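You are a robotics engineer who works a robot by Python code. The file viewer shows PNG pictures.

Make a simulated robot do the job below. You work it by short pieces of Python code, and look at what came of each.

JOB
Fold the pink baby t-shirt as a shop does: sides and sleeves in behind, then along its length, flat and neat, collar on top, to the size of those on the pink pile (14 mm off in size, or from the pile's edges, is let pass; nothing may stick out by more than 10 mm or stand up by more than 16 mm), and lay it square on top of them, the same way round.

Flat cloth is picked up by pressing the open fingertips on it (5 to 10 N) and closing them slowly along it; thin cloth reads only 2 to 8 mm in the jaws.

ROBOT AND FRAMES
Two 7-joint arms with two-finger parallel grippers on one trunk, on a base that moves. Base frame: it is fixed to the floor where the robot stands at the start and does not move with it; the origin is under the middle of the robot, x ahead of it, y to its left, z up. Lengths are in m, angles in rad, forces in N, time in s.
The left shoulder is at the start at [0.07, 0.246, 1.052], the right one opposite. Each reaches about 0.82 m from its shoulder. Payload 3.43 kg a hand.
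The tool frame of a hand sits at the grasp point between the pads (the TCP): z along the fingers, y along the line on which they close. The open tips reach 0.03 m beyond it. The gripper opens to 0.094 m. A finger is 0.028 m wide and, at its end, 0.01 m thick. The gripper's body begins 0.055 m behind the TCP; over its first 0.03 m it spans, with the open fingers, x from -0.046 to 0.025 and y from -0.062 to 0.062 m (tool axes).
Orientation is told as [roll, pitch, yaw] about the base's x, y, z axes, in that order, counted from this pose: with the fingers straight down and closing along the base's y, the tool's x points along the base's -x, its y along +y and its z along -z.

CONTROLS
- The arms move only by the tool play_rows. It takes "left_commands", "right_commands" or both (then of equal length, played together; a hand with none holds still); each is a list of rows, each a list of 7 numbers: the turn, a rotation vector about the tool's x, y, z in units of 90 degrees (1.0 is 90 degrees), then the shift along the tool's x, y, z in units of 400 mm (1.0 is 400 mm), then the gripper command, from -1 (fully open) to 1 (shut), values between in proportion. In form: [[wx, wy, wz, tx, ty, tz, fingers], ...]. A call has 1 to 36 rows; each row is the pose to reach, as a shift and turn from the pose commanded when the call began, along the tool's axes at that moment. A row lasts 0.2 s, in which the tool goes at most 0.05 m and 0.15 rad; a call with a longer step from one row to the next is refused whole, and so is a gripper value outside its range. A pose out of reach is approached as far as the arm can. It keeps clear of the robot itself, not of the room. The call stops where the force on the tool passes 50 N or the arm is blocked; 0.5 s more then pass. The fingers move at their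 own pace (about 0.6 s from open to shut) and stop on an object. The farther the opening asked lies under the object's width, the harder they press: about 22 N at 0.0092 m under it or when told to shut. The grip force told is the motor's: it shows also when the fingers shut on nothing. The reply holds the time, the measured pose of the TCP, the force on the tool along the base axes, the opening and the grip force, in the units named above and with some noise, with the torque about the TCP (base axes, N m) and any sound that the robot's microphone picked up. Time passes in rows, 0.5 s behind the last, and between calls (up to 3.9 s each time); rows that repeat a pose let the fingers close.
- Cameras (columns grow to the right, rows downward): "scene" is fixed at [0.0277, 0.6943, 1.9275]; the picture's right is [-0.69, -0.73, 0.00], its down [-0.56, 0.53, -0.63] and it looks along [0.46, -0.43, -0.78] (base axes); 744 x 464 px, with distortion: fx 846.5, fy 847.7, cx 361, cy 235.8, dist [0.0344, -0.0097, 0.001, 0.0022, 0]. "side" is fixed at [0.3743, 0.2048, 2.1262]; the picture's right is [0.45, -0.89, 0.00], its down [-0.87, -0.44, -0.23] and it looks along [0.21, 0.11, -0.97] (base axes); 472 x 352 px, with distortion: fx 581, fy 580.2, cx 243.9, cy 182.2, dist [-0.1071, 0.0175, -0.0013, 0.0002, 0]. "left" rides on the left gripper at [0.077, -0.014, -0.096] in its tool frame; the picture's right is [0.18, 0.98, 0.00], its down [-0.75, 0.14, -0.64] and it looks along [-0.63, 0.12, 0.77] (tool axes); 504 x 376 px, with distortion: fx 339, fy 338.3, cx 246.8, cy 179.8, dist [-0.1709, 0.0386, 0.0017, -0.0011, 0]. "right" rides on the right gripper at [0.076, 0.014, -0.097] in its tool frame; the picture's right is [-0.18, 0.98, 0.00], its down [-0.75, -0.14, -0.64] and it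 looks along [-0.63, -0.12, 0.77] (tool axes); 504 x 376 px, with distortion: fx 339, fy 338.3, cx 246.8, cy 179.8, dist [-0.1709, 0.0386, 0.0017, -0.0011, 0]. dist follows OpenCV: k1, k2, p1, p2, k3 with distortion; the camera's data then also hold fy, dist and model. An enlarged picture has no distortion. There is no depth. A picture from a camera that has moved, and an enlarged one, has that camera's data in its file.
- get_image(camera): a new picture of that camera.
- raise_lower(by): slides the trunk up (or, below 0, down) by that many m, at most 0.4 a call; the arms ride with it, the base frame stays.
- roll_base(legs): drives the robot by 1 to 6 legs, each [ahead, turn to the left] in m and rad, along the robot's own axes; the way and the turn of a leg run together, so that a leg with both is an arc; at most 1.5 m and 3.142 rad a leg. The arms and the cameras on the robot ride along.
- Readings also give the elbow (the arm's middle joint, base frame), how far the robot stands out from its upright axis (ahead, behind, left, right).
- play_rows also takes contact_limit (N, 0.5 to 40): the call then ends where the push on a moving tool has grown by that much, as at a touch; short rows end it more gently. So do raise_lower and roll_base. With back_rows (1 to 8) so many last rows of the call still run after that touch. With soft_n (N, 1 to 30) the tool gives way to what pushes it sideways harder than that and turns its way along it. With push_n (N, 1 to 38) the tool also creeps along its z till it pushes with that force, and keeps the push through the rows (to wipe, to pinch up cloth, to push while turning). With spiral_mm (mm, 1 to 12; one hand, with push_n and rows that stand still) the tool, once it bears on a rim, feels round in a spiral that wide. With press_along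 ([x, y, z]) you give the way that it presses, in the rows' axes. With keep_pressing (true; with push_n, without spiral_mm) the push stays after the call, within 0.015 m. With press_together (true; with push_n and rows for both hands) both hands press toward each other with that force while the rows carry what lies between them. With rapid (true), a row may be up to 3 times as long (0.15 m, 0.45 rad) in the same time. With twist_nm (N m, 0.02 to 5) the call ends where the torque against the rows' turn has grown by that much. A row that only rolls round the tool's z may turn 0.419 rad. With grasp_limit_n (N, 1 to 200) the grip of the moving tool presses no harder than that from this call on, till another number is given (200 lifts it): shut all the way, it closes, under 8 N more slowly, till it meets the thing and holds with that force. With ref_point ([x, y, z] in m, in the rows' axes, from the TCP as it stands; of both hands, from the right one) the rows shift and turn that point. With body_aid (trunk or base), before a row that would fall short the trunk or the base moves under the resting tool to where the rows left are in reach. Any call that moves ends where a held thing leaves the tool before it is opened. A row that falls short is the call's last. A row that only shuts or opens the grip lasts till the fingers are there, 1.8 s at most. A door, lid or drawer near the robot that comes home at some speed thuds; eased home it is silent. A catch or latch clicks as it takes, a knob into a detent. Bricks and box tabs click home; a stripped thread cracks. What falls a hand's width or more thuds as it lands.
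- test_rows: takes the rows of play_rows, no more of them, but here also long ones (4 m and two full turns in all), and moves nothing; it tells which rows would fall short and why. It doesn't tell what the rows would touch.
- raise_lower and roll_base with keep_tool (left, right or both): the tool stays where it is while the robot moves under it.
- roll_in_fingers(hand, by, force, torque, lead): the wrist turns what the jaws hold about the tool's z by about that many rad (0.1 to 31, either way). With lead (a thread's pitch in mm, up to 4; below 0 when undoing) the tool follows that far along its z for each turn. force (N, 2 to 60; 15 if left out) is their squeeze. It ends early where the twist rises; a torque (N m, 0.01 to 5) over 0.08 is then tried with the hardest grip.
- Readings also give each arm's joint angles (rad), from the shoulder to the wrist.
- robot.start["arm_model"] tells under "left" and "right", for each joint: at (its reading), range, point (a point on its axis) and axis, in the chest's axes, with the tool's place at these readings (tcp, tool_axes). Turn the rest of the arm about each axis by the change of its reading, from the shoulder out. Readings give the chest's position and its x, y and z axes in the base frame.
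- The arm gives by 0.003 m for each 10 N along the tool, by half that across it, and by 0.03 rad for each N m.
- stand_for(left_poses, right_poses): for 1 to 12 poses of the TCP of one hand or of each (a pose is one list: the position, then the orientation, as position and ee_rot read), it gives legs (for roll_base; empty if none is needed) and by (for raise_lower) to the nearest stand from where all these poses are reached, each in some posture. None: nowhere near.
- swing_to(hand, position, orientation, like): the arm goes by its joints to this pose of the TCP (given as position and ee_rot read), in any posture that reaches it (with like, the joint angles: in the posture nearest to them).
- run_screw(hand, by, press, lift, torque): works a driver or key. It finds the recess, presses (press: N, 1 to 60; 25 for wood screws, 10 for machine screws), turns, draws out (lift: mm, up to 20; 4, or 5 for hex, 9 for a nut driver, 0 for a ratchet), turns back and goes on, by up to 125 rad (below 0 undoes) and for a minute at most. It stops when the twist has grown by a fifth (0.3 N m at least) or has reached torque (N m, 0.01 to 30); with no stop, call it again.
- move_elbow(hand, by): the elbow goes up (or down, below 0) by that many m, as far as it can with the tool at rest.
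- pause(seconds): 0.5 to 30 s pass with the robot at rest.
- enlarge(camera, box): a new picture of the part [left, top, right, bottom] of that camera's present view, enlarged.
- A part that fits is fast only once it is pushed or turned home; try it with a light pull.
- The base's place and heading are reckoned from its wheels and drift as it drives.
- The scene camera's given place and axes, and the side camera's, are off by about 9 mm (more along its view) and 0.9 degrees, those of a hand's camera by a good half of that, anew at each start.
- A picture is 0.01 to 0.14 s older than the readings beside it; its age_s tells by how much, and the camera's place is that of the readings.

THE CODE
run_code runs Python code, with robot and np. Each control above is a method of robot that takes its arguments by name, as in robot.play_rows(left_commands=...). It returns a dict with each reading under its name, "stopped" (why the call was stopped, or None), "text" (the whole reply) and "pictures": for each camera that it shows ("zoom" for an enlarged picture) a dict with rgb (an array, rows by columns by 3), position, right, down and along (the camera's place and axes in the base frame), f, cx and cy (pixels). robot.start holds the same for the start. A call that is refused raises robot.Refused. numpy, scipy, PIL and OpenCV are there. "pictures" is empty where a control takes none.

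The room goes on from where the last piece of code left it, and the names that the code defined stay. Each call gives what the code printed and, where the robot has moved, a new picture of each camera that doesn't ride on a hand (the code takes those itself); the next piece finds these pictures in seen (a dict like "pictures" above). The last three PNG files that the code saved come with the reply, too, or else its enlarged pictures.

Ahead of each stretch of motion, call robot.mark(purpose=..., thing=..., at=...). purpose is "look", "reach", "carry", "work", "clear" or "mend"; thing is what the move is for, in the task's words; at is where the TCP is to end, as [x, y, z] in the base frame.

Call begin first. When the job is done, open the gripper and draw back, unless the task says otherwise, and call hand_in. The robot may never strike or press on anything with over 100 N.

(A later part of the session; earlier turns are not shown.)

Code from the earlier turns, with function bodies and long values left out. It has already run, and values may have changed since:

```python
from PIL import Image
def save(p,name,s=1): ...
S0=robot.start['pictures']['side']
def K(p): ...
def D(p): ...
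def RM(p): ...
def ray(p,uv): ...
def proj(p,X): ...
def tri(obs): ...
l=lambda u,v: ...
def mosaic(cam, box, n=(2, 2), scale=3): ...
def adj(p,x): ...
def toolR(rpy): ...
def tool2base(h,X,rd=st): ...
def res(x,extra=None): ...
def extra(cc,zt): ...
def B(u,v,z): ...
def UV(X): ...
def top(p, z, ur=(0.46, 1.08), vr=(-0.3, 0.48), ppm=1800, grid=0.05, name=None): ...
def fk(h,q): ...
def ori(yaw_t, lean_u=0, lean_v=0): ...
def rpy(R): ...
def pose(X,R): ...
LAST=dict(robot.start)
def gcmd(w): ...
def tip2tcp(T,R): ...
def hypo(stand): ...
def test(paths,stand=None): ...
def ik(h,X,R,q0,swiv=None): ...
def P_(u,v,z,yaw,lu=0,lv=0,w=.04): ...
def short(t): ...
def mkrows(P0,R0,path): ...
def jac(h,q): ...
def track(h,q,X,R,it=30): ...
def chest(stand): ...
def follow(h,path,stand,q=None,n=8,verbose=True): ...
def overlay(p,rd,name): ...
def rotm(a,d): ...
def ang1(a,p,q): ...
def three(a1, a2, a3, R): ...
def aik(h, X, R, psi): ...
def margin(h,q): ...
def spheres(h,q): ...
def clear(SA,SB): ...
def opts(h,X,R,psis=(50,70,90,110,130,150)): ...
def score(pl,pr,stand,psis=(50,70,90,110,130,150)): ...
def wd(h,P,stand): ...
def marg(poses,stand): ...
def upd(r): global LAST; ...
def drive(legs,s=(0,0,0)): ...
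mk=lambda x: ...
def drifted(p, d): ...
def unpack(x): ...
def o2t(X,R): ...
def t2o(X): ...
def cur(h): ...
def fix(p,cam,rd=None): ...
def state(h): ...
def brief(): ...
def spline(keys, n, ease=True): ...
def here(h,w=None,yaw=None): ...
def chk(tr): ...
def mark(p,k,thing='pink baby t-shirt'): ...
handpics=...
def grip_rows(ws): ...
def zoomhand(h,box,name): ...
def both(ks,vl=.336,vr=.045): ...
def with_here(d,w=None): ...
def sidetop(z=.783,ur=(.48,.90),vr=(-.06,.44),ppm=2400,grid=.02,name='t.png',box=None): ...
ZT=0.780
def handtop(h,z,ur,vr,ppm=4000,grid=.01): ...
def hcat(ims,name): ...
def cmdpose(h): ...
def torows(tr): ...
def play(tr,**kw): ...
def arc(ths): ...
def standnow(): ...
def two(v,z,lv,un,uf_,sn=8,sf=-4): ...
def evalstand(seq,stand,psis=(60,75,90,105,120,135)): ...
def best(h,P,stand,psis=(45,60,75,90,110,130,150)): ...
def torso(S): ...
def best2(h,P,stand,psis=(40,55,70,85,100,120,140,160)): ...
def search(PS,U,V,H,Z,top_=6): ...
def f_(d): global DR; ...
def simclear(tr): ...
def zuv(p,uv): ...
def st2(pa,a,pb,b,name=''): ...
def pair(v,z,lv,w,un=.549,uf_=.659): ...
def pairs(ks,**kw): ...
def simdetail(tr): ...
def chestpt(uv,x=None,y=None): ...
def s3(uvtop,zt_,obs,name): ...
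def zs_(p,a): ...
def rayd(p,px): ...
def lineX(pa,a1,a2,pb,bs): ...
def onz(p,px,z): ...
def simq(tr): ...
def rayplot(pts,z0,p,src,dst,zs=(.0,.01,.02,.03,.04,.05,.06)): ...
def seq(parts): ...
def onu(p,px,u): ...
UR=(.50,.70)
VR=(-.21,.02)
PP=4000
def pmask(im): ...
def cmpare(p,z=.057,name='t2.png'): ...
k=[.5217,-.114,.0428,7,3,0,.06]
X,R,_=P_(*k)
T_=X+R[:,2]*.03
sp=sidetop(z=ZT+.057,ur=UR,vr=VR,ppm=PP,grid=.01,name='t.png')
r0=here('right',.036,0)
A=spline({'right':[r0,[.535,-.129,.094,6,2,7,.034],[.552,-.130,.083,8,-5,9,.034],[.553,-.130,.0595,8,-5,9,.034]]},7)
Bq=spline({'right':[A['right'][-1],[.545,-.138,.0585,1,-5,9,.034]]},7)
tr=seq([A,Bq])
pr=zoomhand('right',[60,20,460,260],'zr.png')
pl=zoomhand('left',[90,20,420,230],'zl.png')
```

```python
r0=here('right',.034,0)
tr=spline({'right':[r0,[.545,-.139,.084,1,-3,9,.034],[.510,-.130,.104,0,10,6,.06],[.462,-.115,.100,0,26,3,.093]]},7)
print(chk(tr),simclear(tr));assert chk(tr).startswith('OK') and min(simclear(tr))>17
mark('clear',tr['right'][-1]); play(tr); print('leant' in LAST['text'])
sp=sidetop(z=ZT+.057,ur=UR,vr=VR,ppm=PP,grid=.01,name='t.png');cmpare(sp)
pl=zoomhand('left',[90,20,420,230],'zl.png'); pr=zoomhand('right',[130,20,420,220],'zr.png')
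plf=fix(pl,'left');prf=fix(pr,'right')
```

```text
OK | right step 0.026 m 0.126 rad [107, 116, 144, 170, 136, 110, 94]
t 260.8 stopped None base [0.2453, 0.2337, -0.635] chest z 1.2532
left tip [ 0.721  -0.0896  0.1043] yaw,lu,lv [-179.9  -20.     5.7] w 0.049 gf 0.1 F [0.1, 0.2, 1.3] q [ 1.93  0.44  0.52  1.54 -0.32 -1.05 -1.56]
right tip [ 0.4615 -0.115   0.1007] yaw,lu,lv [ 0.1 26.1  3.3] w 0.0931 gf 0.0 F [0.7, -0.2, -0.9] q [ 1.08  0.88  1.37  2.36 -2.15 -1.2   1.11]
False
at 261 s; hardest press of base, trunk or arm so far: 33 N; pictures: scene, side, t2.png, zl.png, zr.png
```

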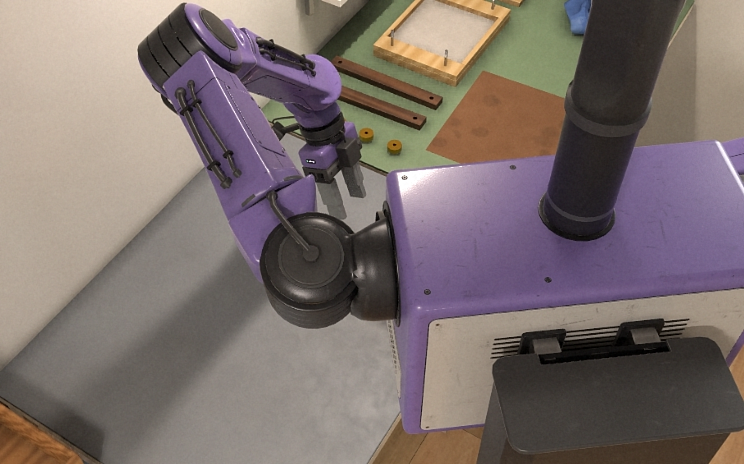

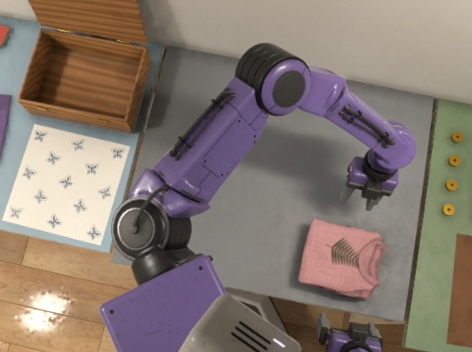

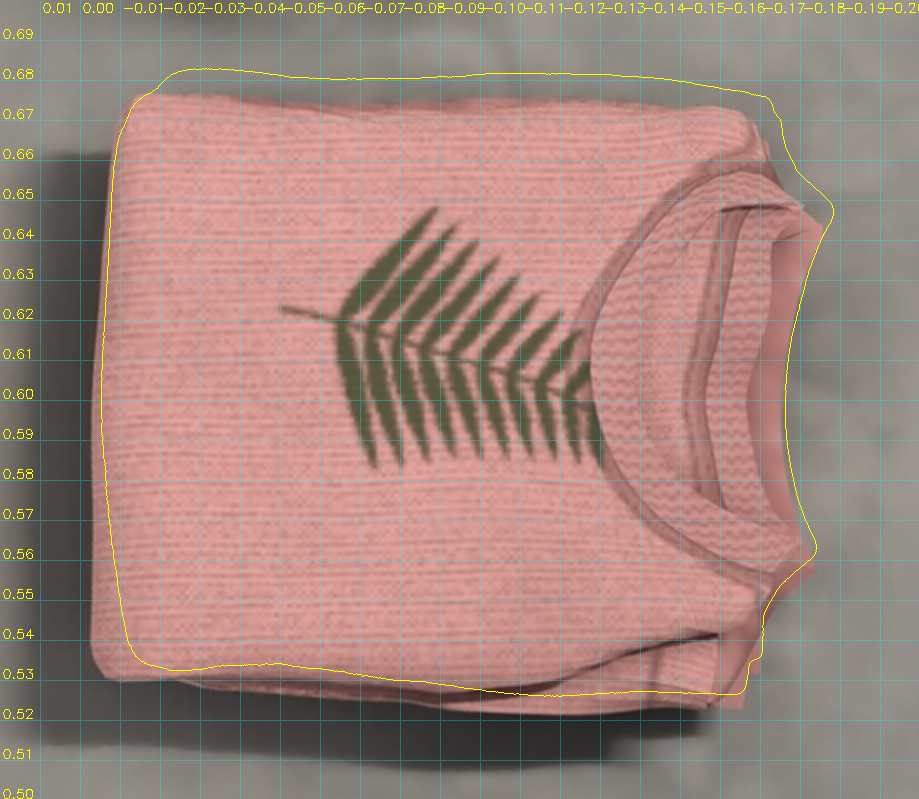

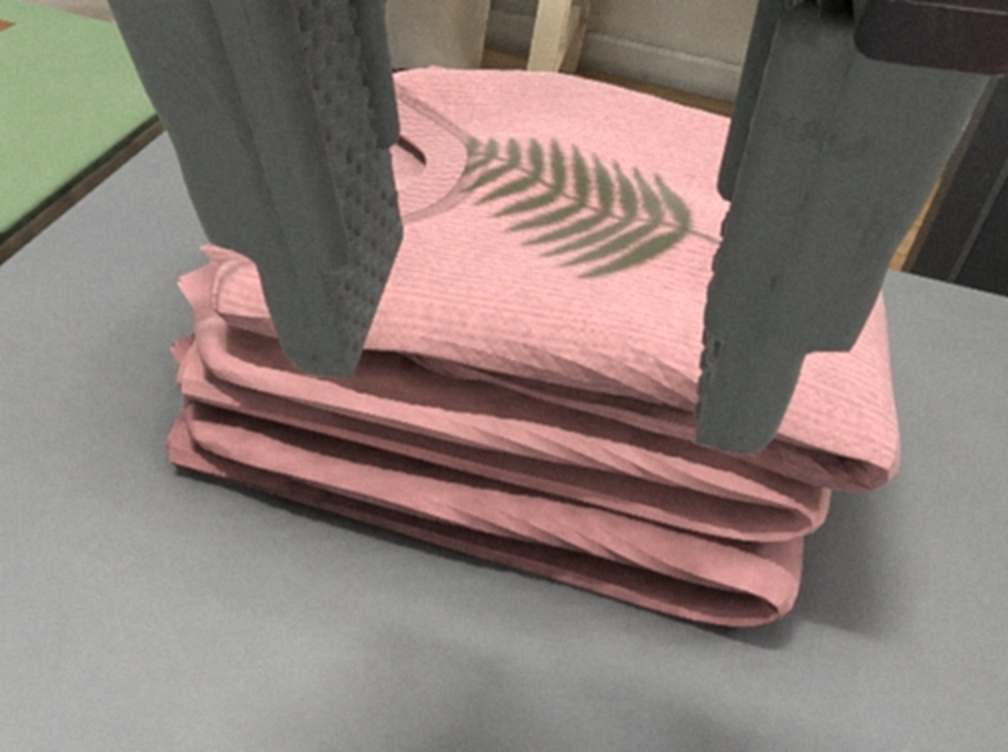

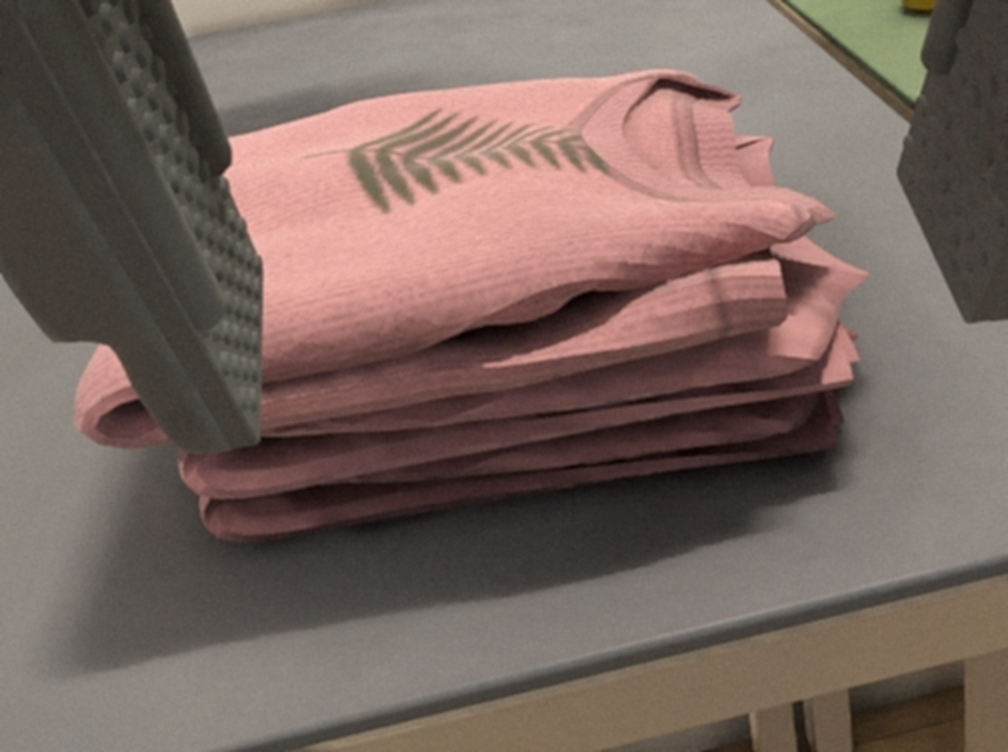

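```python
print('my near fold end',[onu(prf,(74,412),u).tolist() for u in(.531,.536)])
print('pile near fold end',[onu(prf,(178,465),u).tolist() for u in(.535,.54)],[onu(prf,(199,510),u).tolist() for u in(.535,.54)])
print('my far fold end',[onu(plf,(898,465),u).tolist() for u in(.676,.67)])
print('pile far fold end',[onu(plf,(828,505),u).tolist() for u in(.678,.672)],[onu(plf,(800,590),u).tolist() for u in(.682,.676)])
for px in[(430,67),(500,70),(555,72),(620,88),(700,110)]:
    print('near ridge',[onu(plf,px,u)[1:].tolist() for u in(.535,.545)])
for px in[(240,135),(370,98),(500,84),(660,70)]:
    print('far top',[onu(prf,px,u)[1:].tolist() for u in(.65,.66)])
Z=ZT+.057
s3((.562,-.181),Z,[(prf,(834,215))],'near collar tip')
s3((.648,-.180),Z,[(plf,(203,245)),(prf,(740,100))],'far collar tip')
s3((.583,-.074),Z,[(prf,(388,212)),(plf,(657,175))],'near leaf 1')
s3((.648,-.089),Z,[(plf,(580,277)),(prf,(442,110))],'far leaf 1')
s3((.620,-.064),Z,[(plf,(690,228)),(prf,(348,152))],'fern base')
s3((.5235,-.157),Z,[(prf,(783,322))],'hem corner')
Image.fromarray(np.hstack([np.array(Image.fromarray(S0['rgb'].astype(np.uint8)).resize((708,528))),np.array(Image.fromarray(seen['side']['rgb'].astype(np.uint8)).resize((708,528)))])).save('o1.png')
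```

```text
my near fold end [[0.531, -0.0081, 0.0563], [0.536, -0.0057, 0.0532]]
pile near fold end [[0.535, -0.0221, 0.0351], [0.54, -0.0201, 0.0315]] [[0.535, -0.0228, 0.0221], [0.54, -0.0208, 0.0182]]
my far fold end [[0.676, -0.0103, 0.0583], [0.67, -0.0075, 0.0532]]
pile far fold end [[0.678, -0.0206, 0.0441], [0.672, -0.0182, 0.0383]] [[0.682, -0.0196, 0.0205], [0.676, -0.017, 0.0136]]
near ridge [[-0.1536, 0.0587], [-0.1513, 0.0632]]
near ridge [[-0.1291, 0.0637], [-0.1276, 0.068]]
near ridge [[-0.1102, 0.0676], [-0.1094, 0.0719]]
near ridge [[-0.0874, 0.0674], [-0.0873, 0.0716]]
near ridge [[-0.0595, 0.0662], [-0.0603, 0.0705]]
far top [[-0.0278, 0.0661], [-0.0254, 0.0625]]
far top [[-0.0682, 0.07], [-0.067, 0.0665]]
far top [[-0.1077, 0.0666], [-0.1078, 0.063]]
far top [[-0.158, 0.0612], [-0.1597, 0.0575]]
near collar tip [ 0.5633 -0.1829  0.0468] [[-0.7, -0.4], [-0.5, 0.1]]
far collar tip [ 0.6487 -0.1816  0.047 ] [[-1.7, 2.1], [3.0, -0.3], [1.3, 0.5]]
near leaf 1 [ 0.5824 -0.0722  0.063 ] [[-2.1, -0.8], [2.4, -0.1], [3.4, 0.7]]
far leaf 1 [ 0.6463 -0.0872  0.0639] [[-1.9, 0.7], [4.9, -0.1], [2.8, 0.7]]
fern base [ 0.6178 -0.0617  0.0678] [[-2.3, 0.6], [3.3, -0.7], [1.7, 1.4]]
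hem corner [ 0.5246 -0.158   0.0456] [[-2.8, -1.0], [-2.7, 0.8]]
at 261 s; hardest press of base, trunk or arm so far: 33 N; pictures: o1.png
```

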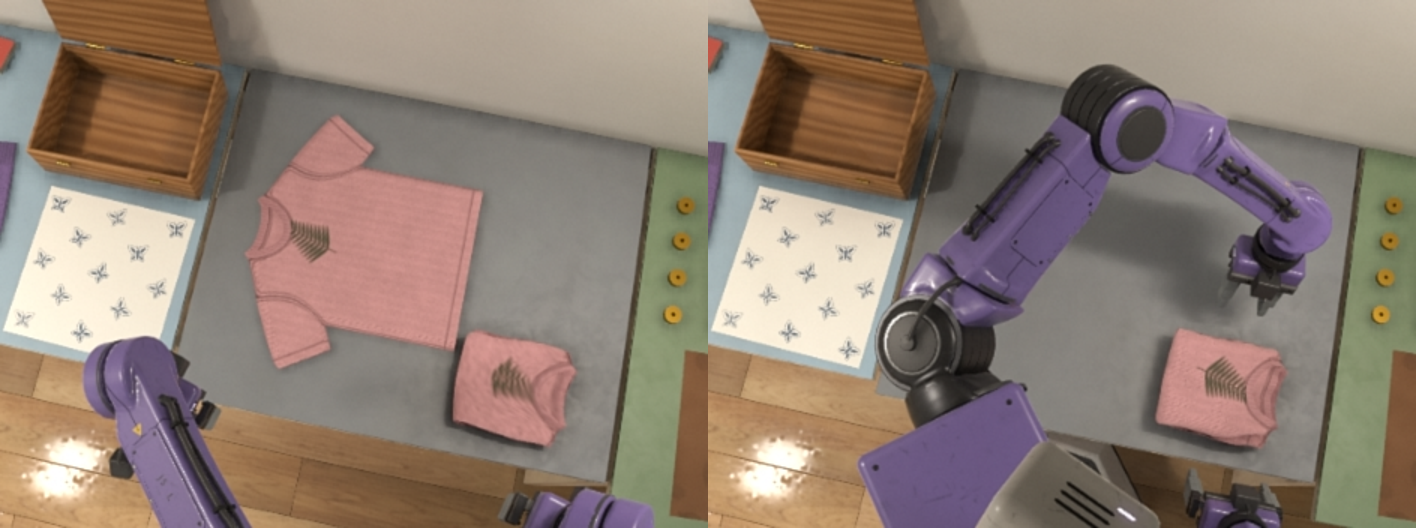

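```python
r0=here('right',.093,0);l0=here('left',None,-180)
tr=spline({'left':[l0,[.750,-.070,.210,-180,-14,4,.094]],'right':[r0,[.462,-.190,.200,0,18,6,.094]]},7)
print(chk(tr),simclear(tr),min(x[1][1] for x in simq(tr)));assert chk(tr).startswith('OK') and min(simclear(tr))>30
mark('clear',tr['right'][-1]); play(tr); print('leant' in LAST['text'], LAST['text'][-60:])
sp=sidetop(z=ZT+.057,ur=UR,vr=VR,ppm=PP,grid=.01,name='t.png');cmpare(sp)
hp=handpics()
```

```text
OK | left_ step 0.021 m 0.020 rad | right step 0.024 m 0.028 rad [100, 111, 126, 142, 157, 163, 169] 0.89
t 262.7 stopped None base [0.2453, 0.2337, -0.635] chest z 1.2528
left tip [ 0.7496 -0.0702  0.2105] yaw,lu,lv [-179.9  -14.     4. ] w 0.0939 gf 0.1 F [0.1, 0.1, 0.7] q [ 2.29  0.53  0.44  1.74 -0.32 -1.16 -1.47]
right tip [ 0.4619 -0.1901  0.2002] yaw,lu,lv [-0.1 18.   5.9] w 0.0931 gf 0.1 F [0.9, 0.3, -1.1] q [ 1.4   0.98  1.52  2.3  -1.42 -1.38  0.85]
False  0.0, 1.0]]
hardest press of base, trunk or arm so far: 33 N
at 263 s; hardest press of base, trunk or arm so far: 33 N; pictures: scene, side, t.png, t2.png, hands.png
```

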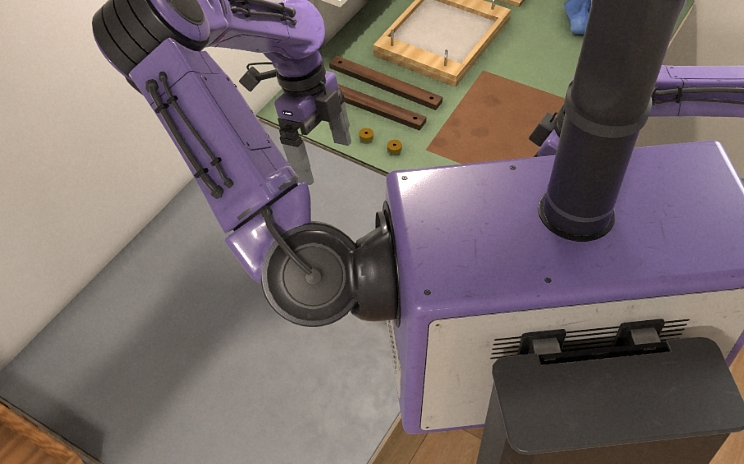

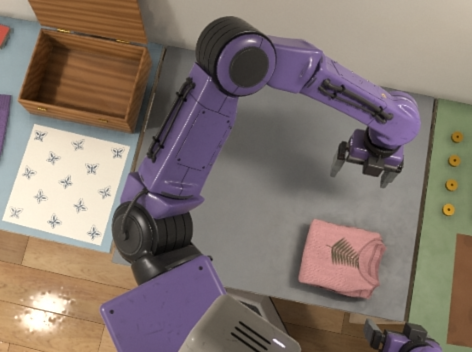

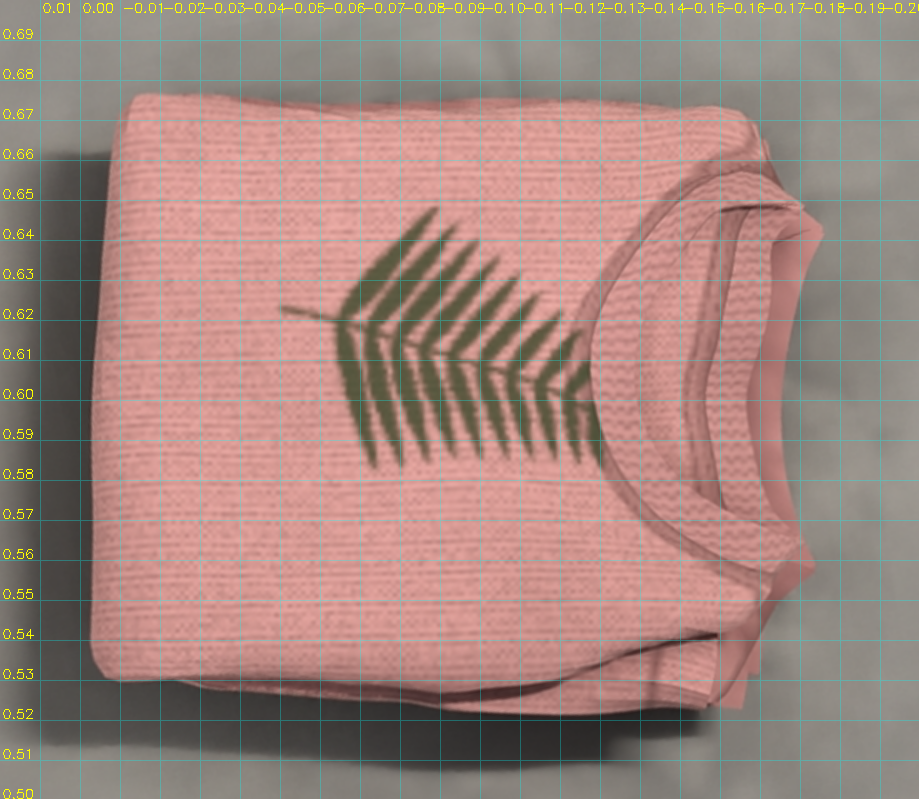

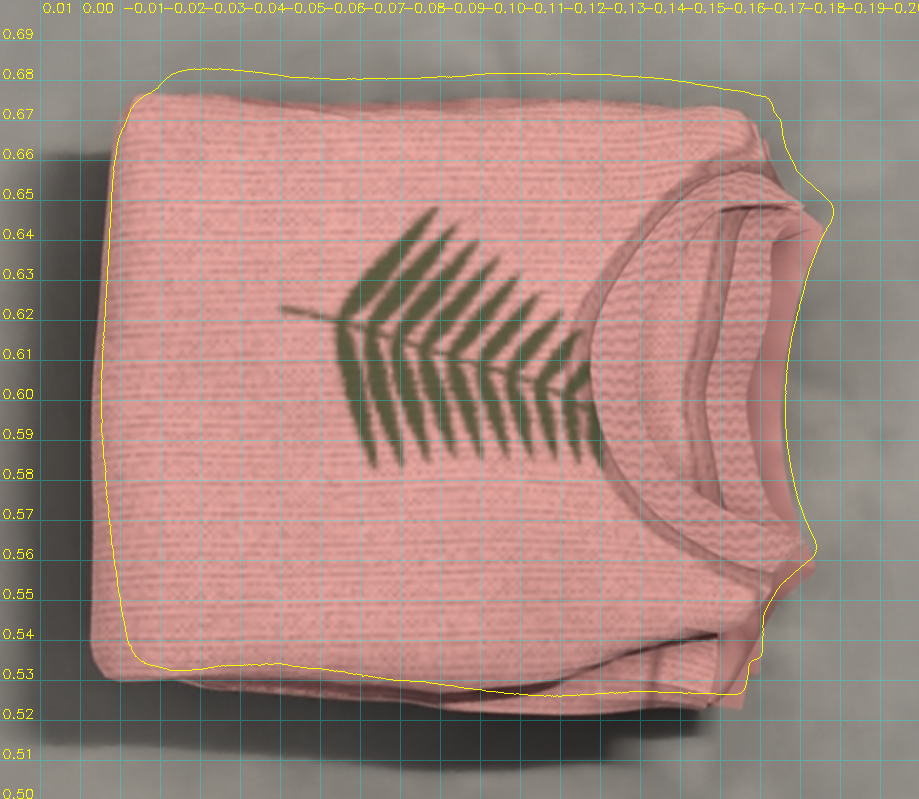

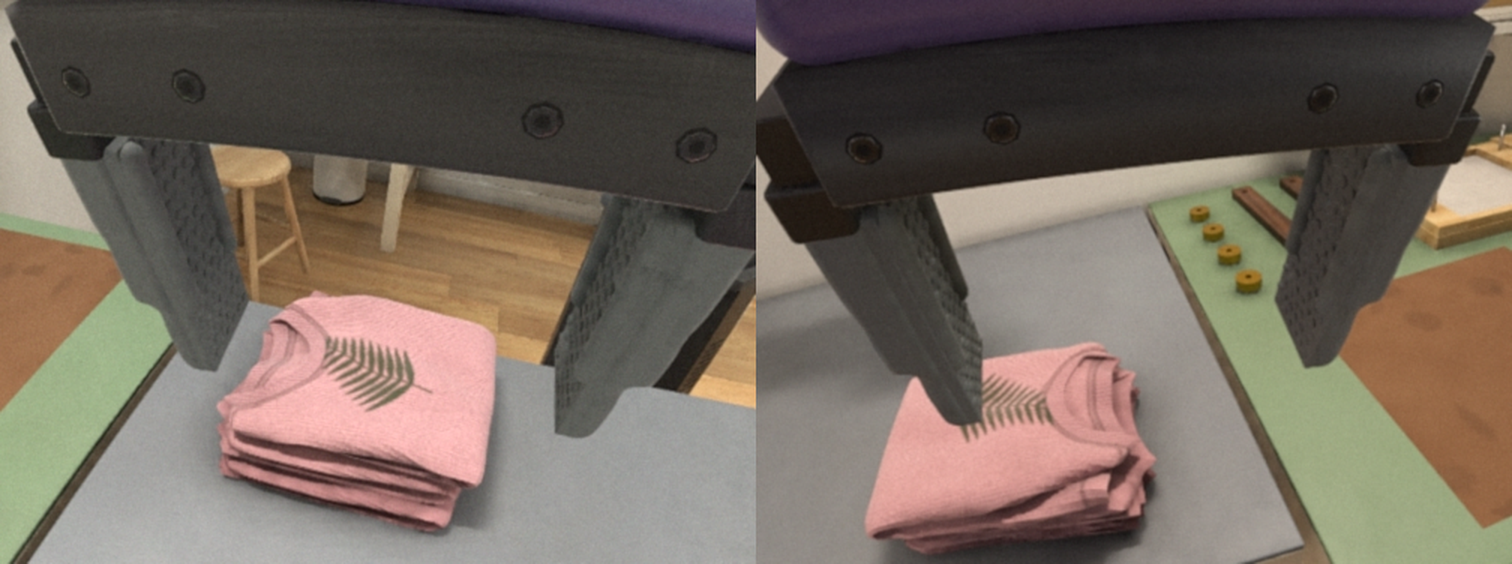

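Request:
hand_in()

```text
Handed in.
```

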